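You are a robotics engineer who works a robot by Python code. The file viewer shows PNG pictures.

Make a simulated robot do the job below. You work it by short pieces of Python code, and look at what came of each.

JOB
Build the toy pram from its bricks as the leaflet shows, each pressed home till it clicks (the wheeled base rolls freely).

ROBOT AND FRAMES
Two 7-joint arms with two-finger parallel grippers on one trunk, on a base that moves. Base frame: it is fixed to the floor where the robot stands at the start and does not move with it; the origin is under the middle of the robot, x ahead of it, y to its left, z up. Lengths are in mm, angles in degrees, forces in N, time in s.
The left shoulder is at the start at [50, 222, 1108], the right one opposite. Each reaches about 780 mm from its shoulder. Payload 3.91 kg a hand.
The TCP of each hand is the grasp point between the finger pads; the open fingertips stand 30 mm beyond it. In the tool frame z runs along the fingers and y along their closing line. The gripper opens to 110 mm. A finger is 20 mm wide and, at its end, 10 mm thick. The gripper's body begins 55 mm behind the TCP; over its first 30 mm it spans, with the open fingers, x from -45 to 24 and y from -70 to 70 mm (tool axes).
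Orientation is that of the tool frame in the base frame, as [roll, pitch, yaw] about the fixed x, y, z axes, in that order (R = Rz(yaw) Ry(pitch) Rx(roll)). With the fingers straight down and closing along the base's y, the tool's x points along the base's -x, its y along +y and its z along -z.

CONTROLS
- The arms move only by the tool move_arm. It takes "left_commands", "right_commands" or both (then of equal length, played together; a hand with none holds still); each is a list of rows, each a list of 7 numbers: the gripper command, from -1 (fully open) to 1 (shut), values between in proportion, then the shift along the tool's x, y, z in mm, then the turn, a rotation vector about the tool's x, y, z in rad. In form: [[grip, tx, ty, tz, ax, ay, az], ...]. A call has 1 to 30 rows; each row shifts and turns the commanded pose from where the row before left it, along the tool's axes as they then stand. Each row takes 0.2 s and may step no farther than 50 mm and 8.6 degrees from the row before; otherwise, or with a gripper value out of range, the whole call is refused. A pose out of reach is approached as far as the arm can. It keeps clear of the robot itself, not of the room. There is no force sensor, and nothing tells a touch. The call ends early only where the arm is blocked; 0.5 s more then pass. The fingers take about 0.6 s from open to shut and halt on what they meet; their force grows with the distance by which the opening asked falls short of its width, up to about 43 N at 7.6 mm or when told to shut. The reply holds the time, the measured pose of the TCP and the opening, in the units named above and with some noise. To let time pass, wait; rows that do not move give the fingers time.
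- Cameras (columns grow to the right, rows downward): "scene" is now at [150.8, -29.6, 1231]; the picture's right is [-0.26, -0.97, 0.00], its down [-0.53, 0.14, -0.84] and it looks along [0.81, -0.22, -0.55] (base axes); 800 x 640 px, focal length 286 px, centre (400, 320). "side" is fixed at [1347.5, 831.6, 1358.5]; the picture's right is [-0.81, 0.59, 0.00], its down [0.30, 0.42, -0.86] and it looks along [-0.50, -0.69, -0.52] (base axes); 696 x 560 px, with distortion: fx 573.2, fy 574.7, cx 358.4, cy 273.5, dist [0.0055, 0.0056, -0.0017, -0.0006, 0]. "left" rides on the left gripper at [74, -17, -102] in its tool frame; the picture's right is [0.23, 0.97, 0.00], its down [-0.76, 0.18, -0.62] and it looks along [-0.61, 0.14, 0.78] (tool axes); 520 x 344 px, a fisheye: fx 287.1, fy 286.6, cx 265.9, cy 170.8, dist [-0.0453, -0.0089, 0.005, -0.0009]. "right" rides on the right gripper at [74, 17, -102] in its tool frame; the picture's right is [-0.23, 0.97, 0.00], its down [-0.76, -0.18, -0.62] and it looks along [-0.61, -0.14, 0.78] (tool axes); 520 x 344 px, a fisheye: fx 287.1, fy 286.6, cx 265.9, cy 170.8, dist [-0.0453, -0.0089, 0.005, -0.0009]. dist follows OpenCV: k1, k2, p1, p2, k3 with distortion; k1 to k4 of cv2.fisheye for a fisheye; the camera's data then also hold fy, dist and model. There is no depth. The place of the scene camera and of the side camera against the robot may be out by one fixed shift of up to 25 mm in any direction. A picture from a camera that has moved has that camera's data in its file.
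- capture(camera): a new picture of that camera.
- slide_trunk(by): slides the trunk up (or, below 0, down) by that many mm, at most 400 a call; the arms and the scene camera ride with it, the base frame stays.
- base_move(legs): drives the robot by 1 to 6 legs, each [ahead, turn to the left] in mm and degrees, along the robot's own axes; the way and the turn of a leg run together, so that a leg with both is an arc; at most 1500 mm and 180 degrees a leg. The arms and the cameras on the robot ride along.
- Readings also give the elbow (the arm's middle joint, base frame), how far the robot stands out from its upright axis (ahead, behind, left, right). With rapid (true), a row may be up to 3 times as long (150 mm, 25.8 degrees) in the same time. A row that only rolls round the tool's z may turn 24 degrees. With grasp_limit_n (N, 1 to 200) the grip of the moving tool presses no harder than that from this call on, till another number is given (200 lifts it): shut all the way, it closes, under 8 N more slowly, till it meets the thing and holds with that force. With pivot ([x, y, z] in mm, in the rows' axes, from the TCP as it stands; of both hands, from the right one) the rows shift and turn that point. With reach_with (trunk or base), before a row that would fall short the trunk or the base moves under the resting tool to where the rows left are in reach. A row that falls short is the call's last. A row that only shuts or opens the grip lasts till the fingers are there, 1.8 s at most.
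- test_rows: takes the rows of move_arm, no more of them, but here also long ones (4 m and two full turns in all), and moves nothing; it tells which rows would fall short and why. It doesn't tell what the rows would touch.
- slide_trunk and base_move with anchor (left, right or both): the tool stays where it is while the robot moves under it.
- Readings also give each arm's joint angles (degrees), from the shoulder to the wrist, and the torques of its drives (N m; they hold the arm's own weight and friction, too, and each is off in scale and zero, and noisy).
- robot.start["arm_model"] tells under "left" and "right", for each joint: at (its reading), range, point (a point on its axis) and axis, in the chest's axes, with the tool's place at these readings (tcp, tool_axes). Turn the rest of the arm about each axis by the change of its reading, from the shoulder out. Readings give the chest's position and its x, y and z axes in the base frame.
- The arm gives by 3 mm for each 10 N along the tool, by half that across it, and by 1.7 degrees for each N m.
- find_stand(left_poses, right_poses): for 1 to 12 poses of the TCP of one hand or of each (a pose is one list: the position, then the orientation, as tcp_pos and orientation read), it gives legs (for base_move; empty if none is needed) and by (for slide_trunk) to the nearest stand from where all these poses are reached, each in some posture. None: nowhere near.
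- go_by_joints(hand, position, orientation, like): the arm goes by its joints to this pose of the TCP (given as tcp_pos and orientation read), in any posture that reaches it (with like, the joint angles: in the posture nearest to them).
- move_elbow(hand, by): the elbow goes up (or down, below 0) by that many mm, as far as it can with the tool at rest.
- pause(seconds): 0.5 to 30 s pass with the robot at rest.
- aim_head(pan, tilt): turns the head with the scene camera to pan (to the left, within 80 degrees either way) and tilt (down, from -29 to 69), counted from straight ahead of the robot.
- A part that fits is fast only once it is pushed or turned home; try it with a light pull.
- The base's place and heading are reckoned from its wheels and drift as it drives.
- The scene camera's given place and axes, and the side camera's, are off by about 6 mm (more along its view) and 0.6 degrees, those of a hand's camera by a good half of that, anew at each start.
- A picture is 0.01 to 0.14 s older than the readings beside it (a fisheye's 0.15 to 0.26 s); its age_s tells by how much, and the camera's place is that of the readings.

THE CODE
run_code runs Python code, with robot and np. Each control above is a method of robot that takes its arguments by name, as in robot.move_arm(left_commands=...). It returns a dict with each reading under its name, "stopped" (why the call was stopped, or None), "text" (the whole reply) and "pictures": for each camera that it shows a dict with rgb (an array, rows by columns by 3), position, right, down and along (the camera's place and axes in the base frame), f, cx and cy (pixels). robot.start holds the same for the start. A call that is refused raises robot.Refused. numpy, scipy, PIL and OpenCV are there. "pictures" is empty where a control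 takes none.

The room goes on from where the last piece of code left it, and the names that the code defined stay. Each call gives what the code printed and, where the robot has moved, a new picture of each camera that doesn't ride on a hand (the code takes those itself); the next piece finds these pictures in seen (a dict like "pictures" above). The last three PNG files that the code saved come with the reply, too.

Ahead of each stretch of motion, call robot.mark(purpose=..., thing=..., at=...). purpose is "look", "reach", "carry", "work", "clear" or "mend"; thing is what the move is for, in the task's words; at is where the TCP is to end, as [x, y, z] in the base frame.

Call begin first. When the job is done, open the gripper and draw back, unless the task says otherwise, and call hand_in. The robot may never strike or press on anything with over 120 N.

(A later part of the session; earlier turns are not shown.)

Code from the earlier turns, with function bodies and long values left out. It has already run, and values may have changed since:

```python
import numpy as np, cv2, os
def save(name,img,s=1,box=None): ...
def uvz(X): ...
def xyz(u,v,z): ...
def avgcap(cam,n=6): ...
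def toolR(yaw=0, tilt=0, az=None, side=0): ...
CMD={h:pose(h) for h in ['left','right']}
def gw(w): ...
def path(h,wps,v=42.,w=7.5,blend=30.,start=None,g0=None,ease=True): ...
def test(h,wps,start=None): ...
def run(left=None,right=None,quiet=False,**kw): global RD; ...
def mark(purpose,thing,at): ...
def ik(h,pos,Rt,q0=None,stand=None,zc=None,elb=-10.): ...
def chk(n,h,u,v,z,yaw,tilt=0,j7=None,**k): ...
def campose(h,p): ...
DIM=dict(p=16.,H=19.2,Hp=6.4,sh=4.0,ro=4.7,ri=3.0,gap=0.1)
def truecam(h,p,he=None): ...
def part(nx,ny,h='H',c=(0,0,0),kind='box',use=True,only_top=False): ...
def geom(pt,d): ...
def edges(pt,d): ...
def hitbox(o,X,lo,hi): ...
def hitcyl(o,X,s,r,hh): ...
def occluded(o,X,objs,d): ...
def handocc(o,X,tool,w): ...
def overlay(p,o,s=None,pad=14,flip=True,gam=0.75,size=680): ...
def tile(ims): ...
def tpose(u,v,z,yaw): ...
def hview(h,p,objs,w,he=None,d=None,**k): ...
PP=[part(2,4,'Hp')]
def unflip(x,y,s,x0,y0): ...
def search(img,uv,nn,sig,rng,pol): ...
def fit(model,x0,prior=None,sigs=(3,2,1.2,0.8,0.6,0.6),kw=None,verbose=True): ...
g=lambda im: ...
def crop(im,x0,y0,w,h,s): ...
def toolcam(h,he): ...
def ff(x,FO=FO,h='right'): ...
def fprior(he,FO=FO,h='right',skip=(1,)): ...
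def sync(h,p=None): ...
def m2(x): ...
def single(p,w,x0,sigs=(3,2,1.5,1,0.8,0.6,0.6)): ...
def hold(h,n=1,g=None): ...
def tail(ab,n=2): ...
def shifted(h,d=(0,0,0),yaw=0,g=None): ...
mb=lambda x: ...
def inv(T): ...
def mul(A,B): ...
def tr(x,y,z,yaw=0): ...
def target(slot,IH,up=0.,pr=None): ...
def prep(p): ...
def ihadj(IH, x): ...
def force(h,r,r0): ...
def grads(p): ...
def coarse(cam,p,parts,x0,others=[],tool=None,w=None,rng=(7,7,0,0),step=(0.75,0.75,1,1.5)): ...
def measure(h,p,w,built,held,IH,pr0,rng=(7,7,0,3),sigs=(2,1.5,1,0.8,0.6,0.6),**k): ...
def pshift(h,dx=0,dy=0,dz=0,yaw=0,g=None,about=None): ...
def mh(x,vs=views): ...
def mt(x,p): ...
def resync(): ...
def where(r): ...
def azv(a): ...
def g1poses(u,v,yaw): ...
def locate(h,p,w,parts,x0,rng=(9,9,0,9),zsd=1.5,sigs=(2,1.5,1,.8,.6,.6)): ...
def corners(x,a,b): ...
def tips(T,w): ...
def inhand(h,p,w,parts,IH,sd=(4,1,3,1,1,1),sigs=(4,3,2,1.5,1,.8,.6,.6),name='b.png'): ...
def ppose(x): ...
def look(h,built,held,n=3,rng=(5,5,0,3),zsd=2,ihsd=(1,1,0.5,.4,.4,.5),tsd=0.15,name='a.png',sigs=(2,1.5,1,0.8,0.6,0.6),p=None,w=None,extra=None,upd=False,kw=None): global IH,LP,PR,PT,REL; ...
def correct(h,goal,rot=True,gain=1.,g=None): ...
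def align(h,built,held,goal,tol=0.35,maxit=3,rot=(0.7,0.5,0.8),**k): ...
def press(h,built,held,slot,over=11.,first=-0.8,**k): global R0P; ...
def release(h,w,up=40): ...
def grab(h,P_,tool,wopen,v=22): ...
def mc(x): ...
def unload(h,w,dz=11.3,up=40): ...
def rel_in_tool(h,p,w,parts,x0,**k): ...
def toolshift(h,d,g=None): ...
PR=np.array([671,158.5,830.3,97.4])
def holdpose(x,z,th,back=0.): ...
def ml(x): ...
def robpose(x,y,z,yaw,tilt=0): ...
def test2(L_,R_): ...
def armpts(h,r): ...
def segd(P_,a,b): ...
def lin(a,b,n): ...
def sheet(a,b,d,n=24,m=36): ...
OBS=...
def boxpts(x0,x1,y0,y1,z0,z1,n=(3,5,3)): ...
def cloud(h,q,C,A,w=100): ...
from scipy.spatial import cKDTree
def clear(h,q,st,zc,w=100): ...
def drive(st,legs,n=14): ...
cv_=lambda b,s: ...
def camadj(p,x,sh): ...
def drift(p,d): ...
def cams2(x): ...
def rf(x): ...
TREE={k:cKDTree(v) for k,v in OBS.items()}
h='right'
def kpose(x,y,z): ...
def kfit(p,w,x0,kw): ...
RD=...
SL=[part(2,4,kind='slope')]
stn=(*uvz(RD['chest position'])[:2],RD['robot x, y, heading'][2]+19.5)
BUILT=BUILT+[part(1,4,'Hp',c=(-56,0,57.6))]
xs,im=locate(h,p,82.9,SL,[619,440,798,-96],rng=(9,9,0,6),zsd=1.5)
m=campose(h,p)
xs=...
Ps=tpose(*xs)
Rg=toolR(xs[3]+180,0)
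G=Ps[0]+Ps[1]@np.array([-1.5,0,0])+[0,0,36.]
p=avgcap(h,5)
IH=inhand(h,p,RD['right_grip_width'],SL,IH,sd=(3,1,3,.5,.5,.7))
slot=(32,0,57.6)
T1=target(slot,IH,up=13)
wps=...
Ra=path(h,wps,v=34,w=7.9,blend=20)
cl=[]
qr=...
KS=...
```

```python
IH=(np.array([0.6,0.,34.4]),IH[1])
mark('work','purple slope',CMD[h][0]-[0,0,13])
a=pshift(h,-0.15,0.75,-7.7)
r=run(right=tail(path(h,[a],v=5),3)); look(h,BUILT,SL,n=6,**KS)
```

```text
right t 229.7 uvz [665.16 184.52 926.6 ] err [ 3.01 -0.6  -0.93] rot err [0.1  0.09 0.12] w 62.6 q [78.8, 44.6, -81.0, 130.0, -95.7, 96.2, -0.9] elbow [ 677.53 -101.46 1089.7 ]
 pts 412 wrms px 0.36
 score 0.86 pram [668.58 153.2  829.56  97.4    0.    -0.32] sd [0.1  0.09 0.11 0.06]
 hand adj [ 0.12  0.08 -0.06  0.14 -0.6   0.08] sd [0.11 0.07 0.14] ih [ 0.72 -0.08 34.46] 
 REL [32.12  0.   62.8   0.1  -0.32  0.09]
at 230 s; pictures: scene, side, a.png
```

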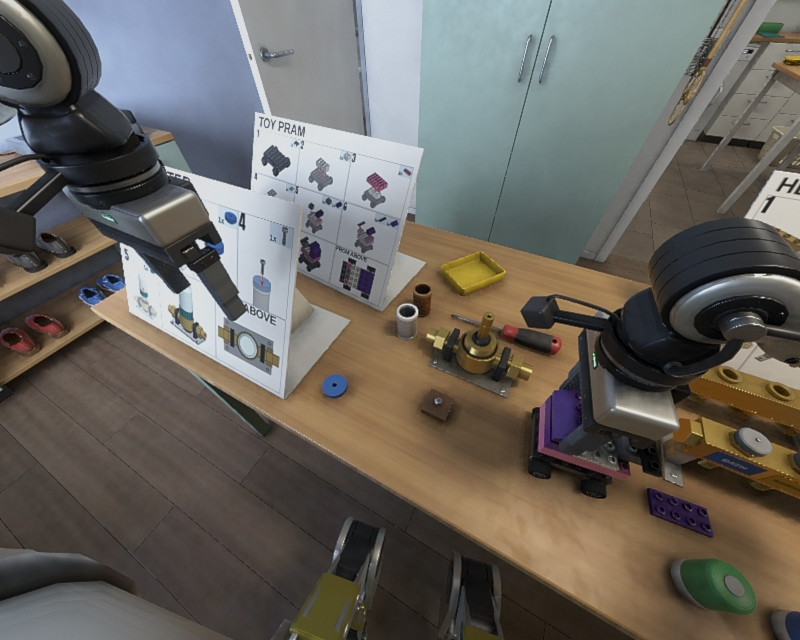

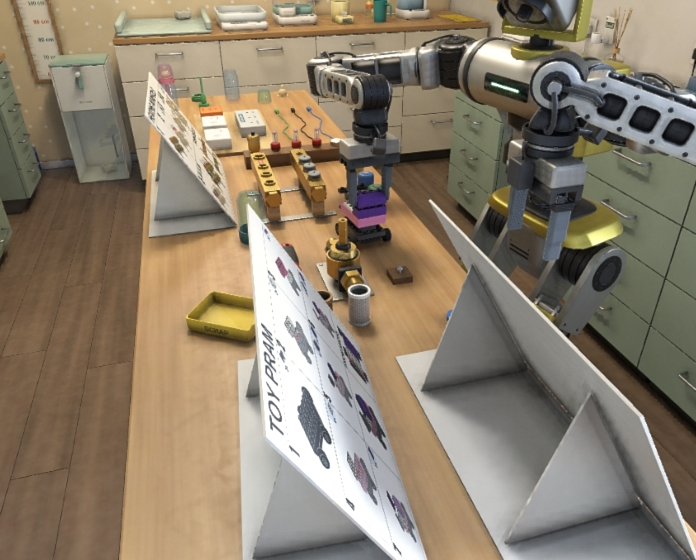

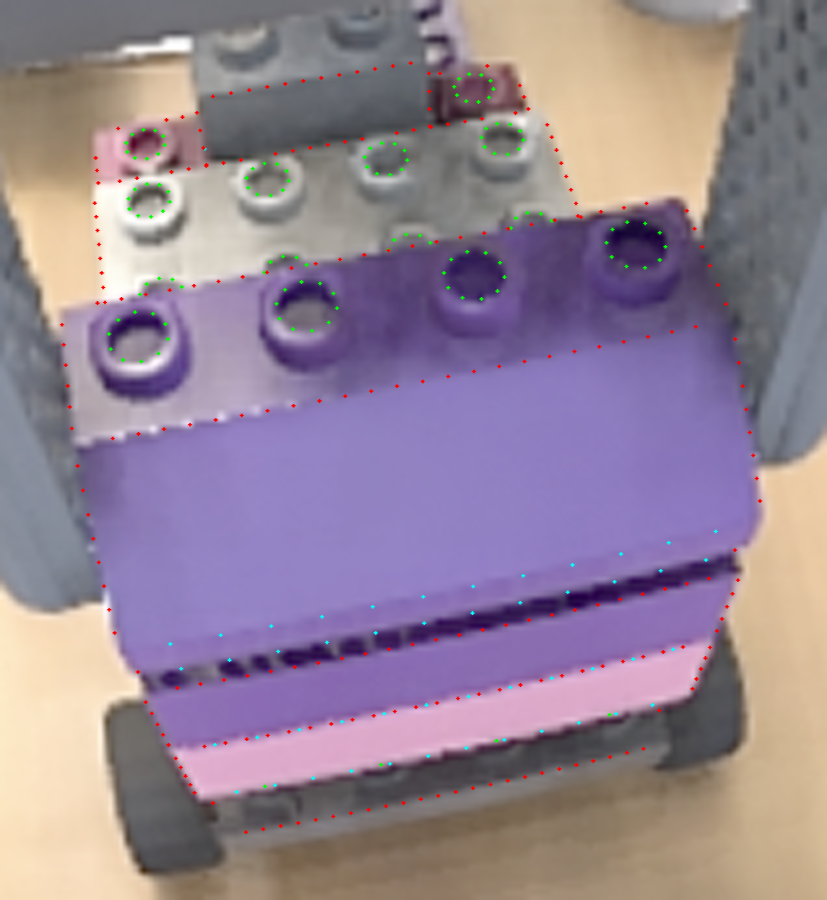

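```python
ok=press(h,BUILT,SL,slot,over=11,ihsd=(1,1,0.7,.4,1,.5),tsd=0.6); print(ok)
```

```text
right t 230.7 uvz [665.37 186.93 925.3 ] err [3.21 1.93 3.77] rot err [ 0.16 -0.3   0.17] w 62.6 q [78.4, 44.7, -81.3, 130.2, -96.4, 95.9, -0.8] elbow [ 674.48  -99.14 1087.6 ]
F [ 0.3  -1.51 -8.74]
 pts 407 wrms px 0.35
 score 0.87 pram [667.95 154.83 830.35  97.64  -0.17  -0.24] sd [0.12 0.09 0.11 0.08]
 hand adj [ 0.06  0.06 -0.04  0.05 -0.41  0.12] sd [0.11 0.07 0.14] ih [ 0.66 -0.06 34.44] 
 REL [32.05  0.17 60.46 -0.   -0.32 -0.04]
right t 232.0 uvz [664.94 186.35 921.5 ] err [ 2.77  1.35 10.97] rot err [ 0.47 -0.36  0.27] w 62.6 q [77.8, 44.7, -81.5, 130.0, -97.1, 95.3, -1.2] elbow [ 679.16 -102.47 1086.  ]
F [  0.74  -0.58 -25.97]
 pts 403 wrms px 0.37
 score 0.76 pram [668.44 155.15 830.25  97.58  -0.07  -0.24] sd [0.12 0.09 0.11 0.08]
 hand adj [ 0.02  0.06 -0.17  0.09 -0.54  0.08] sd [0.16 0.07 0.17] ih [ 0.63 -0.06 34.57] 
 REL [32.07  0.1  56.93 -0.16 -0.74 -0.08]
True
at 232 s; pictures: scene, side, a.png
```

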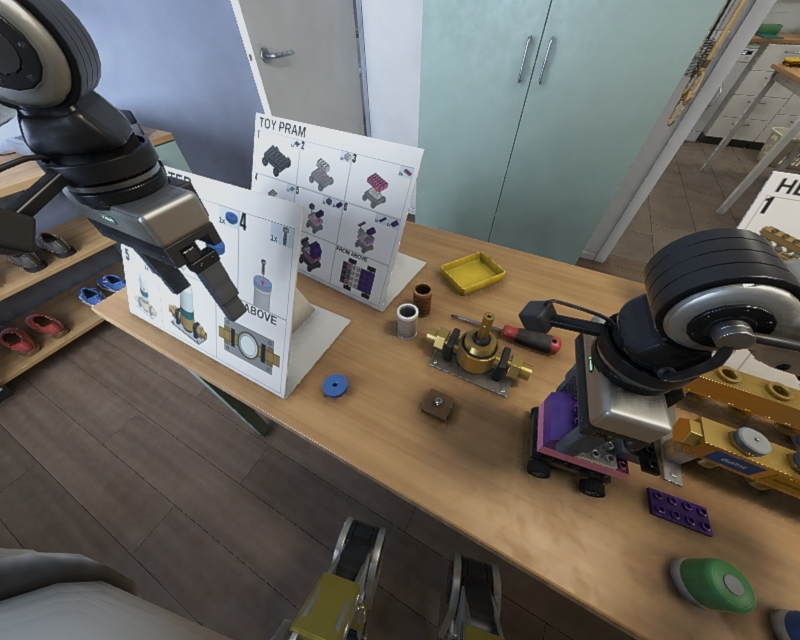

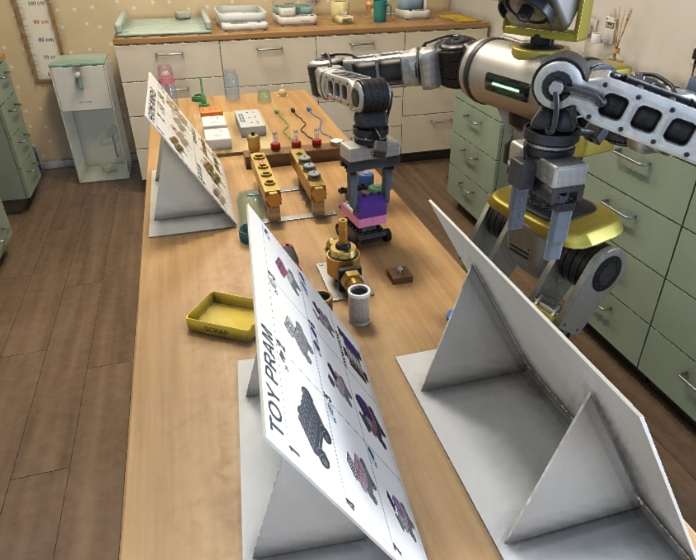

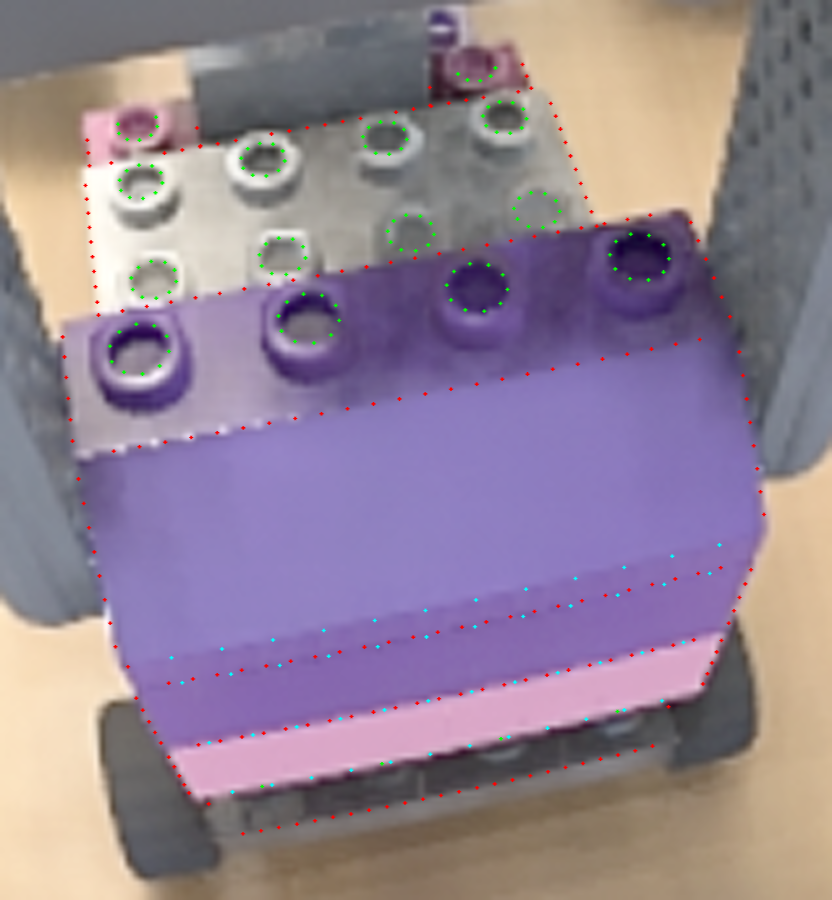

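```python
BUILT=BUILT+[part(2,4,c=(32,0,57.6),kind='slope')]
xp0=np.array([660.7,15.4,798,186.2]); Pp=tpose(*xp0); Rg=toolR(6.2,0)
# part frame: +x toward the robot (camera side), +y toward -v
G1=Pp[0]+Pp[1]@np.array([7,12,0])+[0,0,30+36]
st_=(CMD[h][0]+[0,0,11.3],CMD[h][1])
wps=[(st_[0]+[0,0,40],st_[1],gw(84)),(xyz(660,95,975),toolR(-40,0),gw(90)),(G1+[0,0,85],toolR(0,0),gw(94)),(G1,Rg,gw(94))]
Ra=path(h,wps,v=32,w=7.8,blend=20,start=st_,g0=gw(80)); print(len(Ra),uvz(G1))
Tp=tpose(*PR); PB=np.vstack([boxpts(-64,-48,-32,32,57,68,(3,9,2)),boxpts(16,32,-32,32,57,81,(3,9,3)),boxpts(-48,48,-32,32,20,49,(7,7,3))]); OBS['pram']=uvz(PB@Tp[1].T+Tp[0]); TREE['pram']=cKDTree(OBS['pram'])
qr=RD['right_joint angles']; cl=[]
for b in Ra:
    qr,e2,b2,_=ik(h,b[0],b[1],q0=qr,stand=stn,zc=1134); cl.append(clear(h,qr,stn,1134,(1-b[2])*55))
print(cl,qr.round())
q_,_,_,_=ik(h,G1-[0,0,35],Rg,q0=qr,stand=stn,zc=1134); print(clear(h,q_,stn,1134,94))
test(h,wps)
```

```text
16 [655.04   2.71 864.  ]
[(8, 'pram', 'finger'), (17, 'pram', 'finger'), (24, 'pram', 'finger'), (26, 'pram', 'finger'), (29, 'pram', 'finger'), (33, 'pram', 'finger'), (40, 'pram', 'finger'), (45, 'pram', 'finger'), (39, 'pram', 'finger'), (34, 'pram', 'finger'), (29, 'pram', 'finger'), (28, 'pram', 'finger'), (26, 'pram', 'finger'), (27, 'pram', 'finger'), (27, 'pram', 'finger'), (26, 'pram', 'body')] [   3.   81.  -19.  137. -108.   85. -125.]
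(16, 'pram', 'body')
every row is in reach
at 232 s; pictures: scene, side
```

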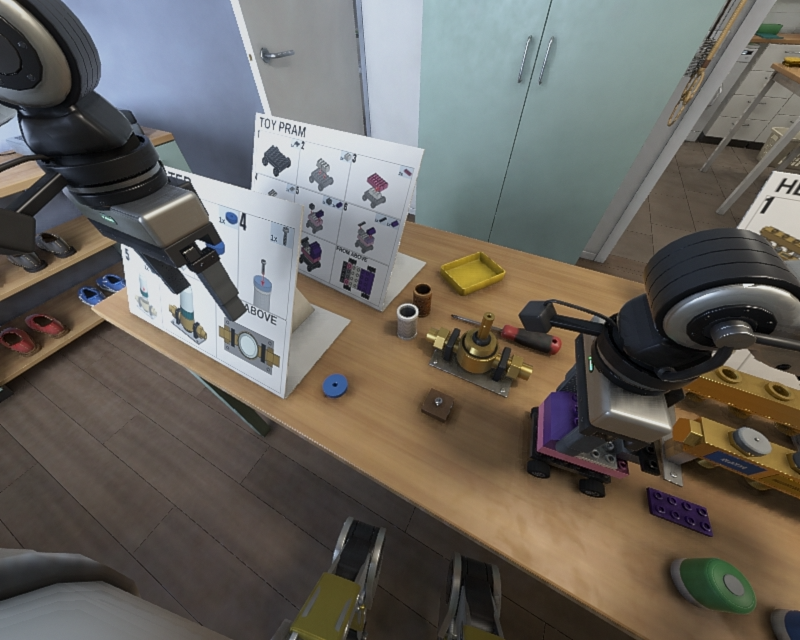

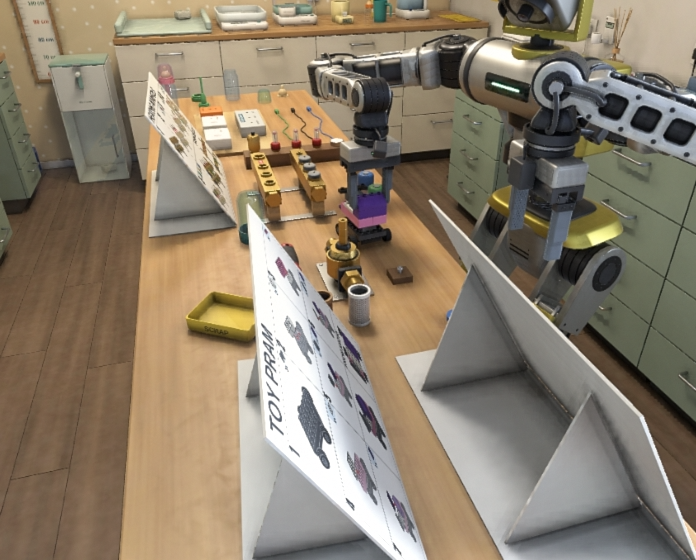

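```python
mark('clear','purple slope',st_[0]+[0,0,40])
u0=unload(h,80)
p=avgcap(h,3); look(h,BUILT,None,p=p,tsd=0.3,name='c.png')
mark('reach','purple roof plate',G1-[0,0,35])
r=run(right=tail(path(h,wps,v=32,w=7.8,blend=20),3))
p=avgcap(h,5); save('b.png',p['rgb'],2)
xp,im=locate(h,p,r['right_grip_width'],PP,xp0,rng=(7,7,0,3),zsd=1.5); save('a.png',cv2.resize(im,None,fx=1.5,fy=1.5))
m=campose(h,p); print(uvz(m[0]),uvz(m[0]-CMD[h][0]))
```

```text
right t 233.1 uvz [664.94 184.23 921.1 ] err [ 2.78 -0.77 -0.73] rot err [ 0.12 -0.01  0.17] w 79.9 q [78.0, 44.8, -81.4, 130.0, -96.8, 95.7, -1.1] elbow [ 679.16 -102.47 1086.  ]
 pts 407 wrms px 0.35
 score 0.81 pram [667.72 153.46 830.24  97.68  -0.19  -0.12] sd [0.07 0.05 0.08 0.04]
right t 237.0 uvz [656.62   2.21 865.5 ] err [ 1.59 -0.5   1.5 ] rot err [-0.38 -0.24  0.2 ] w 94.5 q [65.2, 87.1, -83.7, 137.1, -104.9, 78.6, -122.7] elbow [ 514.57 -238.62 1117.5 ]
[659.83  15.28 797.95 185.45] sd [0.1  0.04 0.21 0.1 ] score 0.93
[656.51   2.89 865.24] [1.47 0.18 1.24]
at 237 s; pictures: scene, side, c.png, b.png, a.png
```

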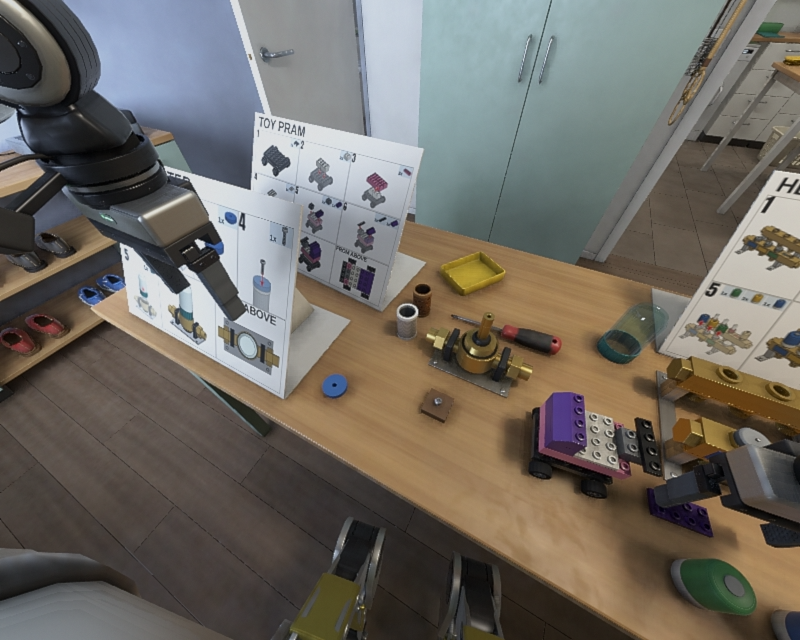

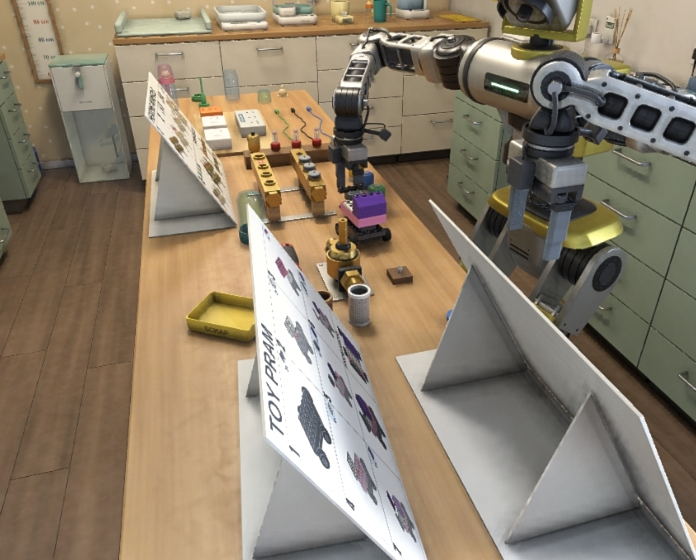

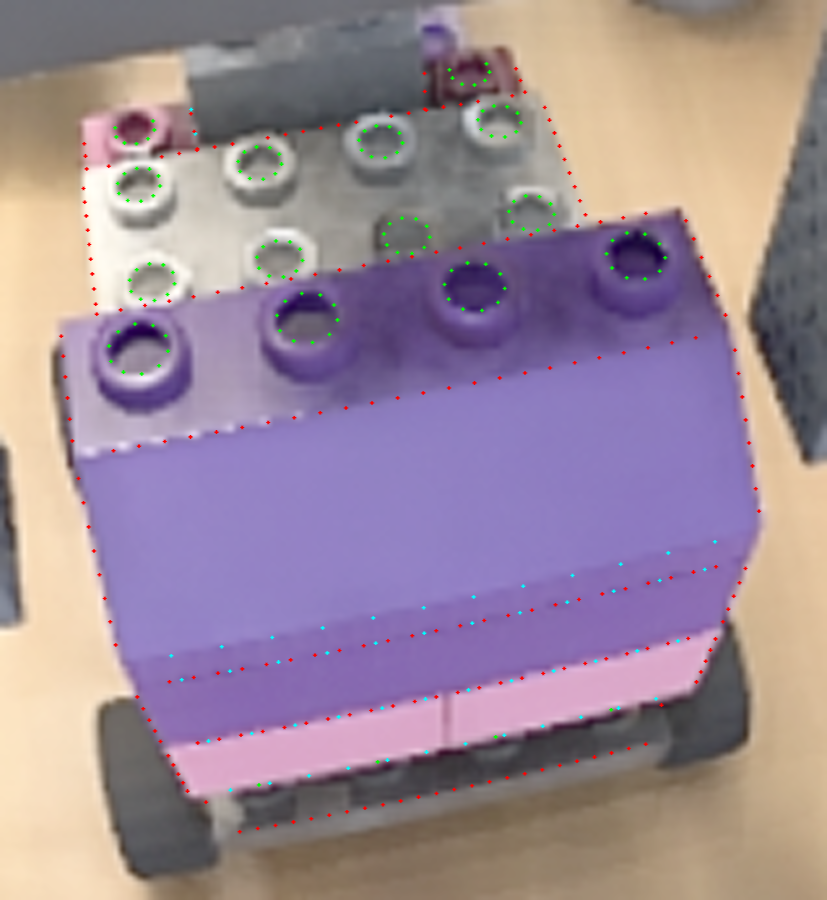

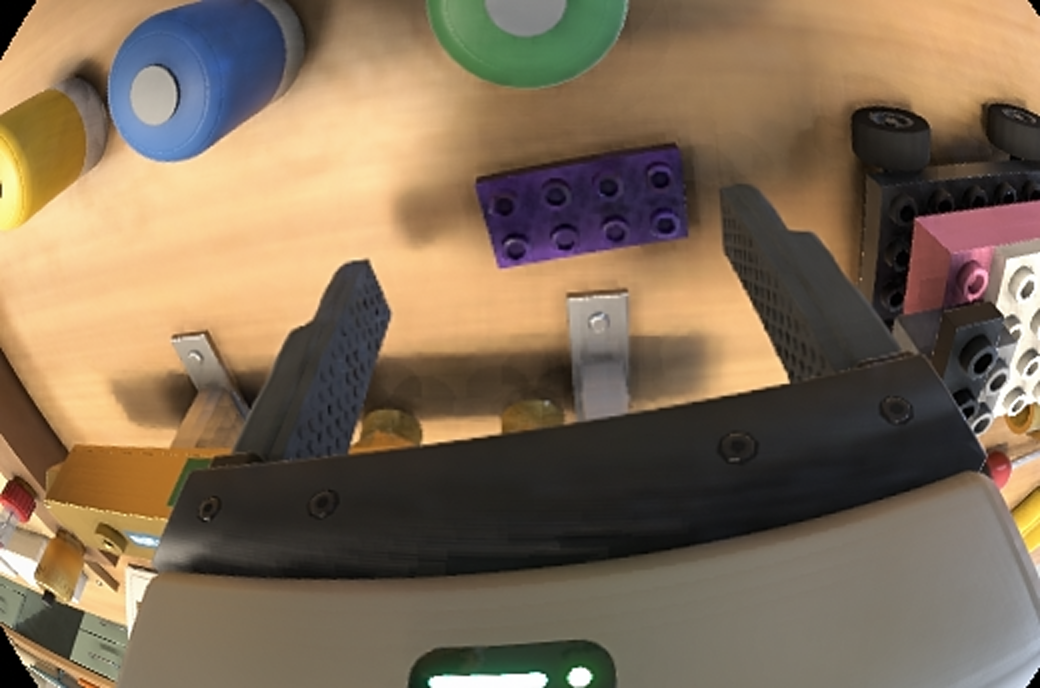

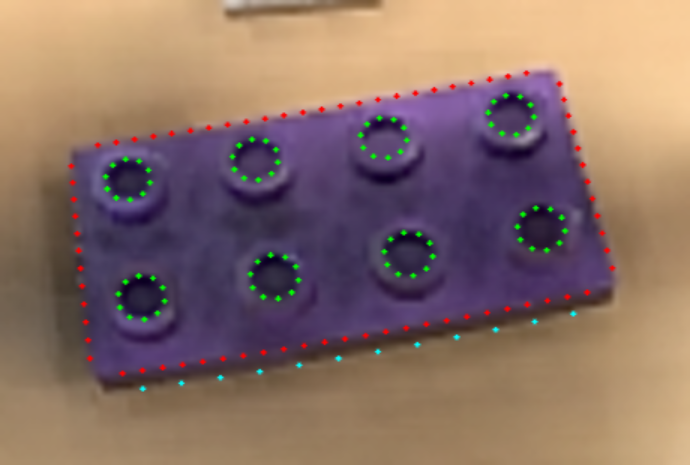

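```python
Pp=tpose(*xp); Rg=toolR(xp[3]-180,0); off=(CMD[h][0]-m[0])*0.7
G=Pp[0]+Pp[1]@np.array([7,11,0])+[0,0,32.2]+off
r0=RD
r=run(right=tail(path(h,[(G+[0,0,16],Rg,gw(94.5)),(G,Rg,gw(94.5))],v=12,blend=6),3)); print(force(h,r,r0)[0])
p=avgcap(h,5); x,T_,im=rel_in_tool(h,p,r['right_grip_width'],PP,xp); save('a.png',cv2.resize(im,None,fx=1.5,fy=1.5)); save('b.png',p['rgb'],2)
```

```text
right t 238.7 uvz [652.92   2.49 830.  ] err [ 0.04 -1.05  0.72] rot err [0.1  0.01 0.15] w 94.5 q [60.5, 85.2, -86.9, 134.8, -111.0, 73.4, -120.7] elbow [ 519.   -237.05 1105.6 ]
[-0.9  -1.06  3.81]
[660.3   14.38 797.11 185.44] sd [0.09 0.03 0.14 0.1 ] score 0.93
in tool [-7.57 11.14 32.28] [ 0.02 -0.06  0.03]
at 239 s; pictures: scene, side, a.png, b.png
```

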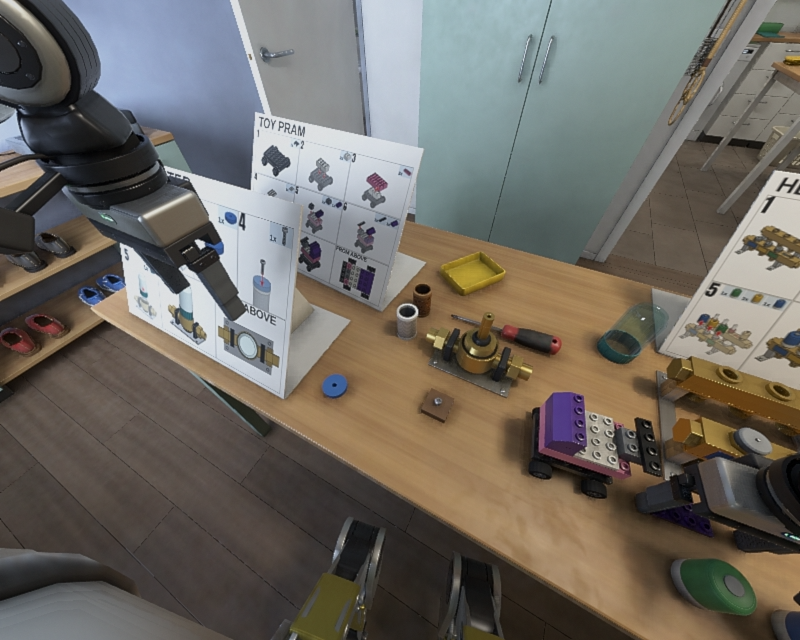

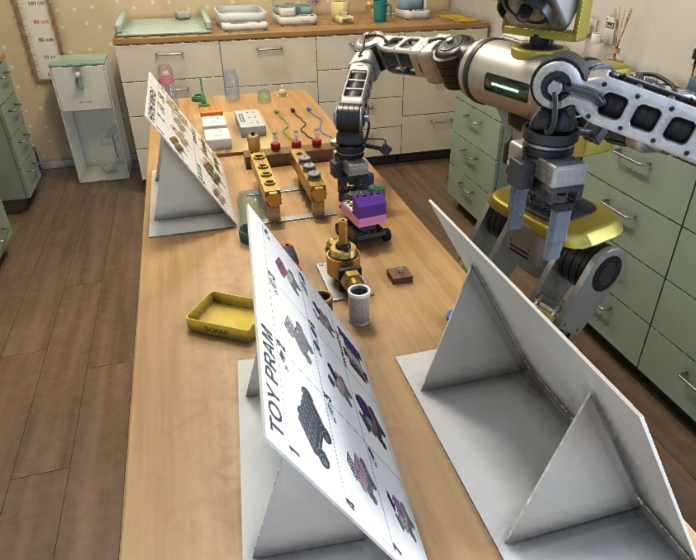

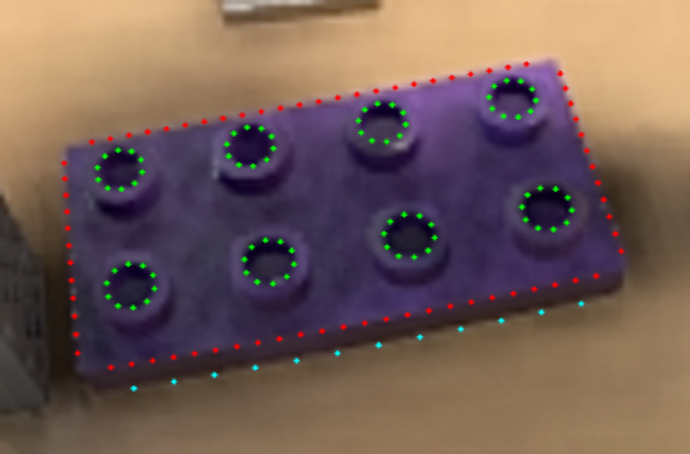

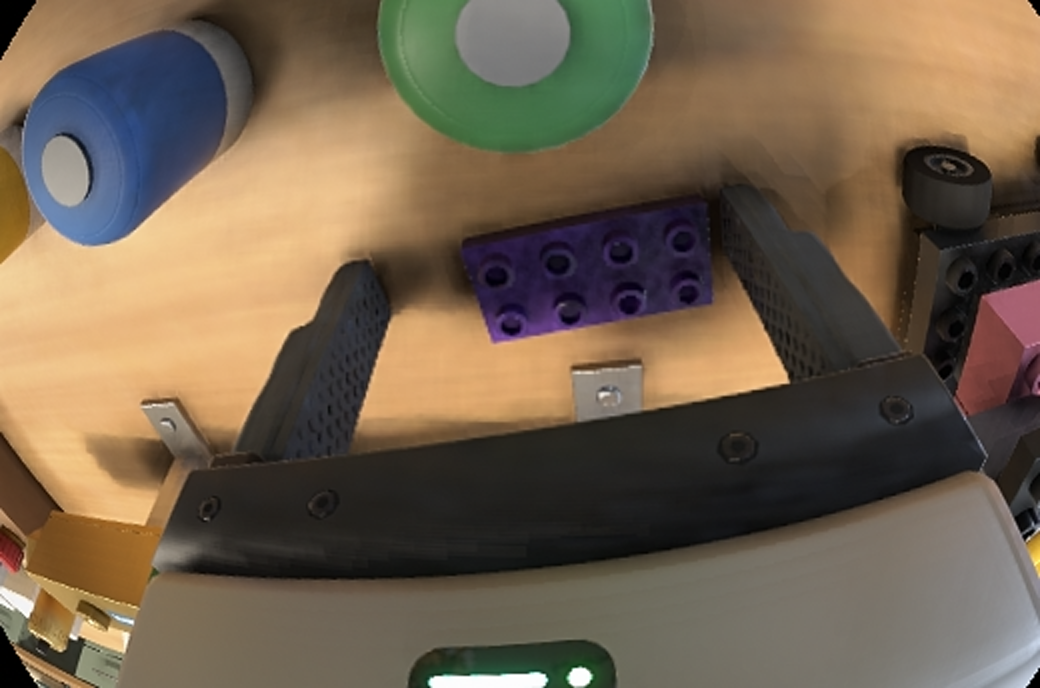

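```python
P0=CMD[h][0]+CMD[h][1]@np.array([-0.8,0,1.0]); Rg=CMD[h][1]
r=run(right=[(P0,Rg,gw(94.5))]+[(P0,Rg,gw(w_)) for w_ in (87,78,68)]+[(P0,Rg,1.)]); print(force(h,r,r0)[0])
p=avgcap(h,5); w=r['right_grip_width']
IH=(np.array([-6.8,0,31.3]),T_[1]); IH=inhand(h,p,w,PP,IH,sd=(2,1,2,.3,.3,.7),sigs=(3,2,1.5,1,.8,.6,.6),name='a.png')
```

```text
right t 240.5 uvz [655.28   3.33 829.6 ] err [ 1.6  -0.29  1.32] rot err [0.1  0.01 0.15] w 63.0 q [60.5, 85.0, -86.8, 134.5, -110.8, 73.5, -120.9] elbow [ 520.31 -235.95 1107.4 ]
[-0.77  0.54 -0.62]
 pts 164 wrms px 0.39
adj [ 0.04  0.03 -1.23  0.13 -0.13 -0.04] sd [0.12 0.05 0.17 0.22 0.21 0.16] pos [-6.76 -0.03 32.53]
at 241 s; pictures: scene, side, a.png
```

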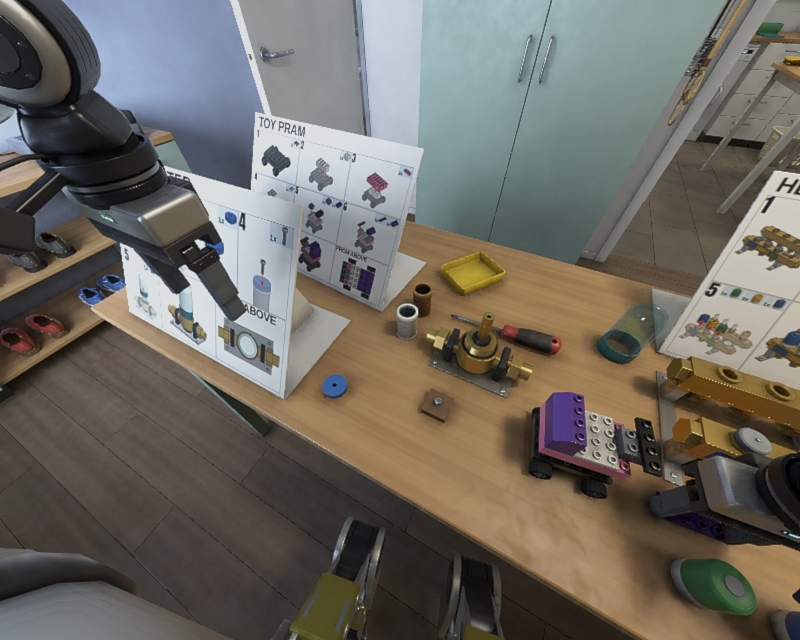

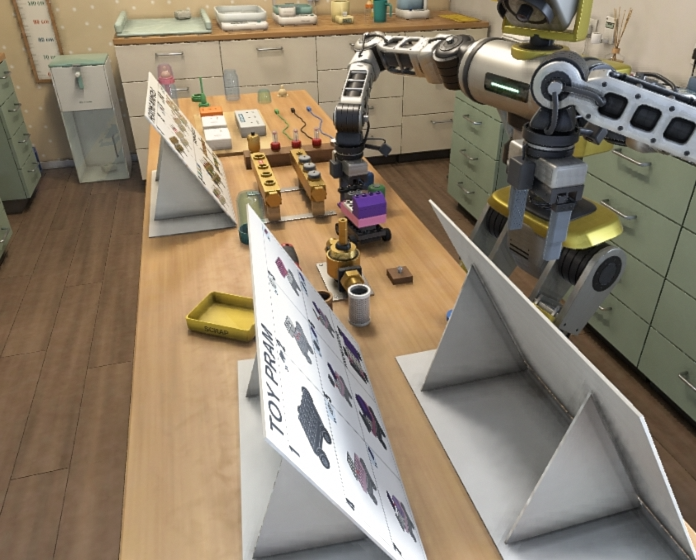

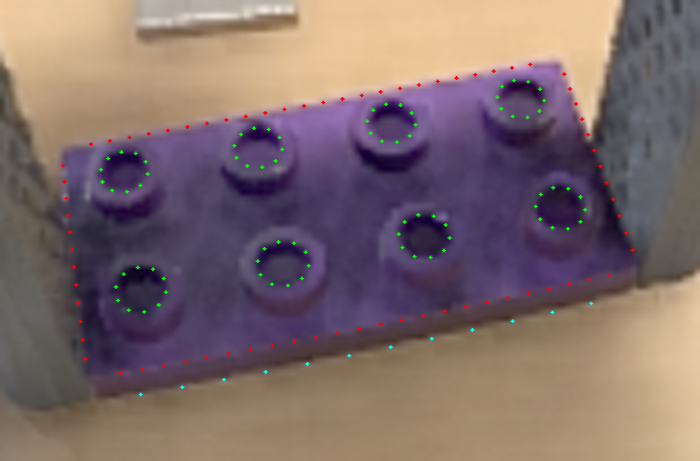

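```python
slot=(16,0,76.8); PR[2]=830.3; pp0=p
T1=target(slot,IH,up=13)
wps=[(CMD[h][0]+[0,0,100],CMD[h][1],1.),(xyz(660,85,972),toolR(-38,0),1.),(T1[0]+[0,0,22],toolR(PR[3]-180+3,0),1.),(T1[0],T1[1],1.)]
Ra=path(h,wps,v=30,w=7.8,blend=20); print(len(Ra),uvz(T1[0]))
qr=RD['right_joint angles']; cl=[]
for b in Ra:
    qr,e2,b2,_=ik(h,b[0],b[1],q0=qr,stand=stn,zc=1134); cl.append(clear(h,qr,stn,1134,64))
print(cl,qr.round())
if 'every row' in test(h,wps)['text']:
    mark('carry','purple roof plate',T1[0]-[0,0,13])
    r=run(right=tail(Ra,3))
    KS=dict(ihsd=(1,1,0.7,.3,.4,.5),tsd=0.4)
    look(h,BUILT,PP,n=6,rng=(6,6,0,3),**KS); save('b.png',LP['rgb'],4,(170,40,360,220))
```

```text
17 [664.61 176.11 952.61]
[(16, 'pram', 'body'), (26, 'pram', 'body'), (41, 'pram', 'finger'), (39, 'pram', 'finger'), (29, 'pram', 'finger'), (20, 'pram', 'finger'), (21, 'pram', 'finger'), (29, 'pram', 'finger'), (36, 'pram', 'finger'), (43, 'pram', 'finger'), (45, 'pram', 'finger'), (38, 'pram', 'finger'), (34, 'pram', 'finger'), (33, 'pram', 'finger'), (33, 'pram', 'finger'), (21, 'pram', 'finger'), (11, 'pram', 'finger')] [ 88.  47. -86. 131. -89.  93.  -2.]
every row is in reach
right t 244.6 uvz [665.26 175.85 955.2 ] err [ 0.65 -0.26  2.59] rot err [ 0.13 -0.34  0.  ] w 63.0 q [82.5, 46.3, -78.7, 131.2, -90.6, 98.0, -1.2] elbow [ 677.17 -109.43 1106.8 ]
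 pts 484 wrms px 0.37
 score 0.73 pram [669.05 152.22 829.98  97.73  -0.25  -0.06] sd [0.17 0.07 0.11 0.05]
 hand adj [-0.06 -0.03  0.06 -0.2  -0.33  0.06] sd [0.12 0.04 0.17] ih [-6.81  0.   32.47] 
 REL [16.83  0.96 92.39 -0.33 -0.23  0.05]
at 245 s; pictures: scene, side, a.png, b.png
```

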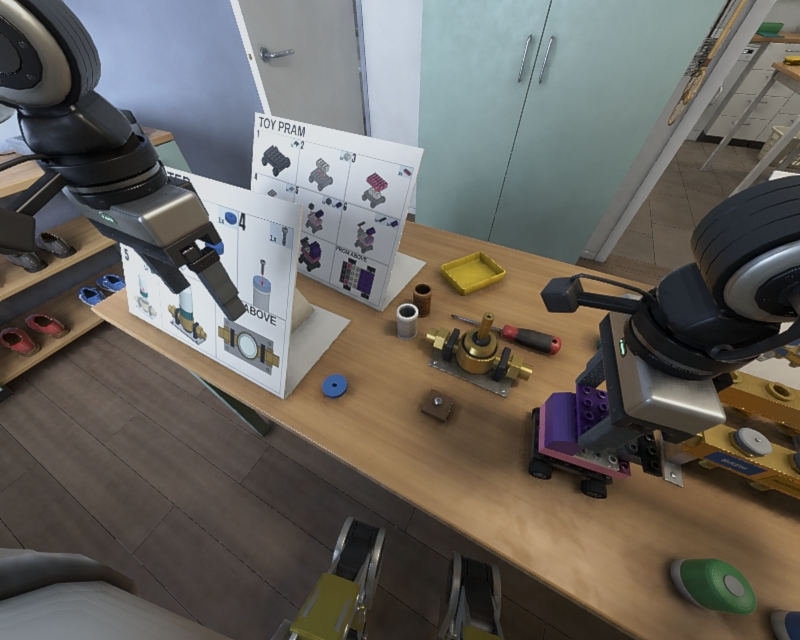

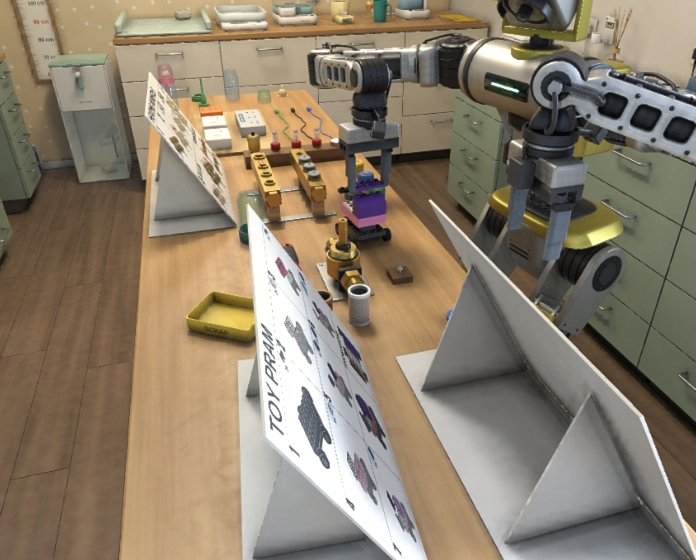

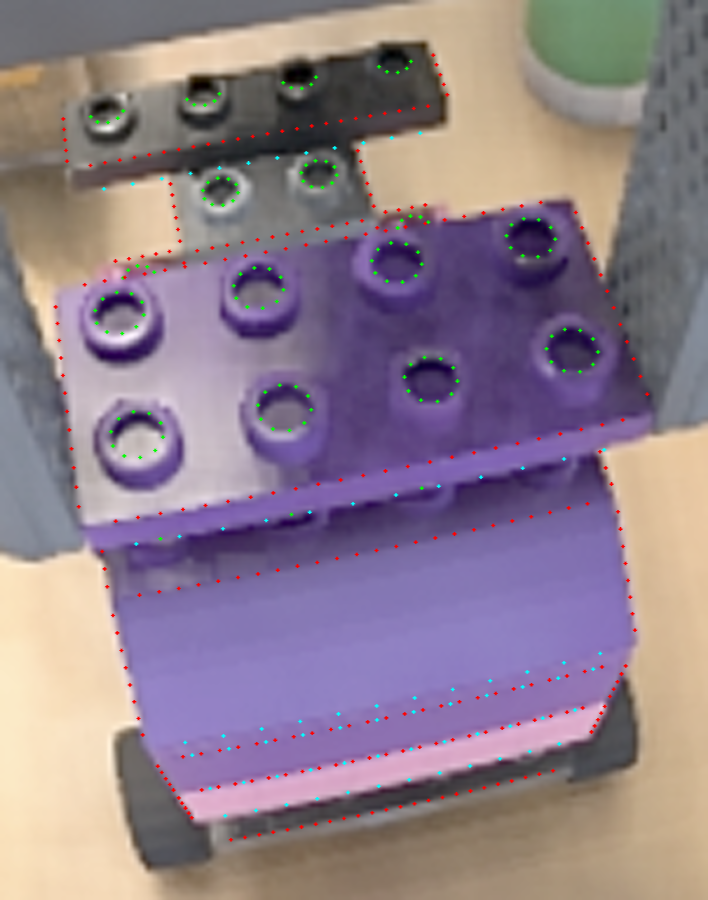

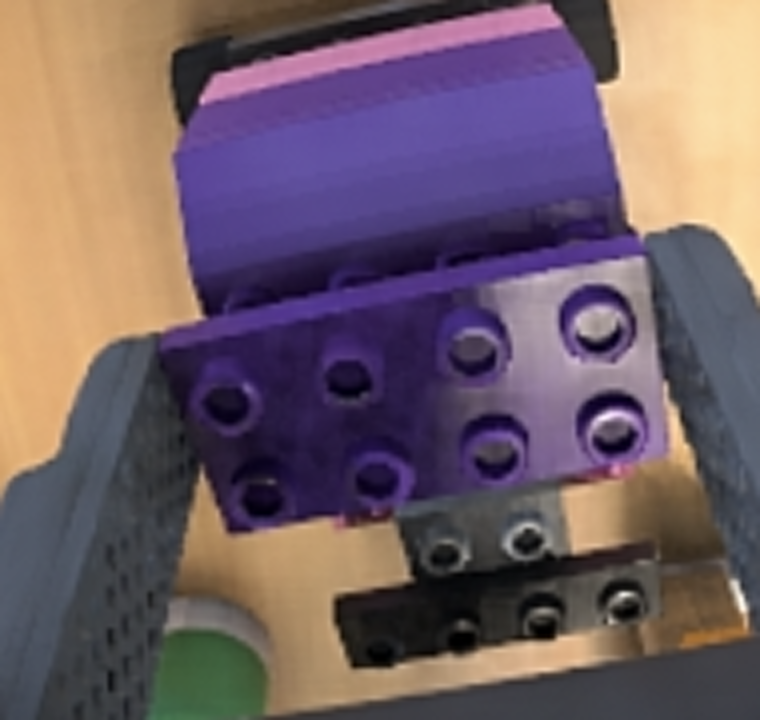

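```python
PICS=[(LP,RD['right_grip_width'],IH)]
mark('work','purple roof plate',CMD[h][0]-[0,0,15])
a=pshift(h,-0.7,-0.8,-10.0)
r=run(right=tail(path(h,[a],v=5),3)); look(h,BUILT,PP,n=6,**KS); PICS.append((LP,RD['right_grip_width'],IH))
```

```text
right t 246.1 uvz [668.25 174.58 943.4 ] err [ 2.76 -0.95  0.79] rot err [ 0.13 -0.34  0.  ] w 63.0 q [81.0, 47.0, -79.8, 130.8, -92.8, 96.9, -2.5] elbow [ 673.95 -111.42 1102.3 ]
 pts 476 wrms px 0.41
 score 0.77 pram [667.44 152.66 830.67  97.58  -0.    -0.14] sd [0.12 0.06 0.11 0.05]
 hand adj [ 0.03 -0.04  0.14 -0.13 -0.56  0.11] sd [0.12 0.04 0.17] ih [-6.73  0.   32.38] 
 REL [14.34 -2.41 80.75 -0.48 -0.47  0.19]
at 246 s; pictures: scene, side, a.png
```

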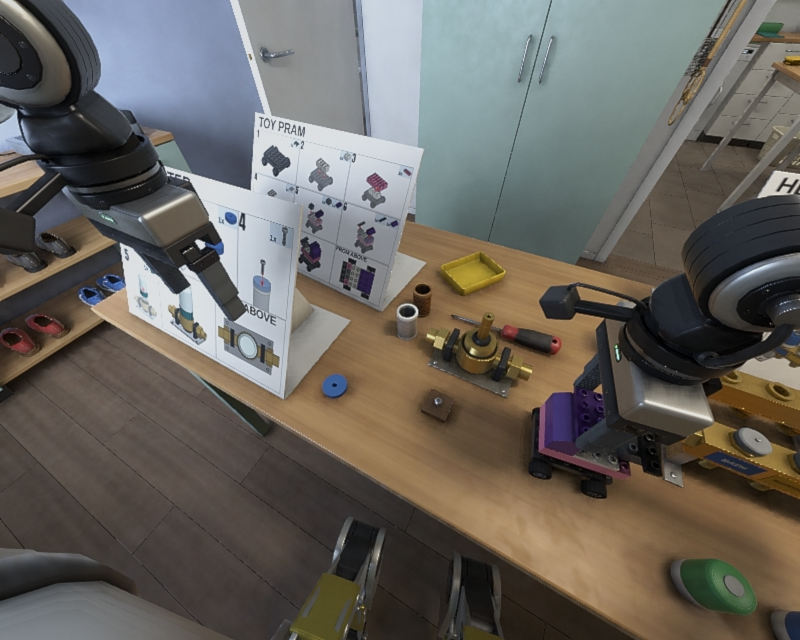

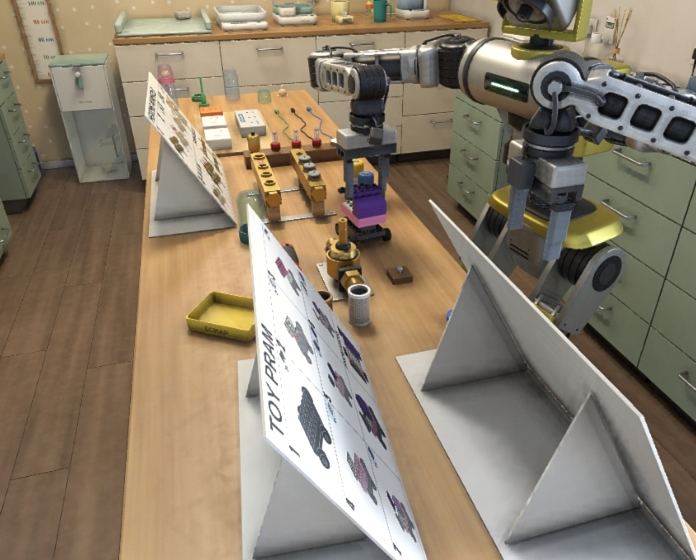

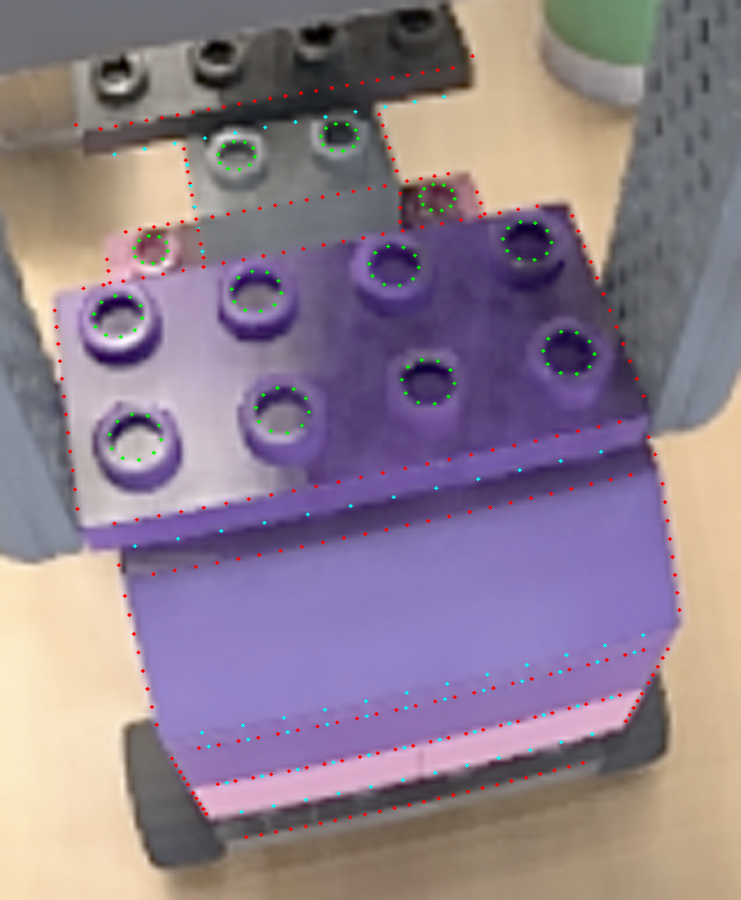

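```python
r0=RD
a=pshift(h,1.35,2.05,0.4)
r=run(right=[pshift(h,0.6,0.9,0.4),a,a,a,a]); print(force(h,r,r0)[0]); look(h,BUILT,PP,n=6,**KS); PICS.append((LP,RD['right_grip_width'],IH))
```

```text
right t 247.2 uvz [665.15 174.97 944.4 ] err [ 1.86 -1.63  1.39] rot err [ 0.13 -0.34  0.  ] w 63.0 q [81.2, 46.6, -79.7, 131.1, -92.5, 97.1, -1.8] elbow [ 674.22 -112.49 1101.5 ]
[ 0.43  1.09 -2.11]
 pts 471 wrms px 0.40
 score 0.78 pram [667.67 152.39 829.44  97.74  -0.05   0.11] sd [0.13 0.07 0.11 0.05]
 hand adj [-0.09 -0.04 -0.04 -0.17 -0.4   0.09] sd [0.12 0.04 0.16] ih [-6.84  0.   32.57] 
 REL [15.7  -0.06 82.14 -0.41 -0.53  0.13]
at 247 s; pictures: scene, side, a.png
```

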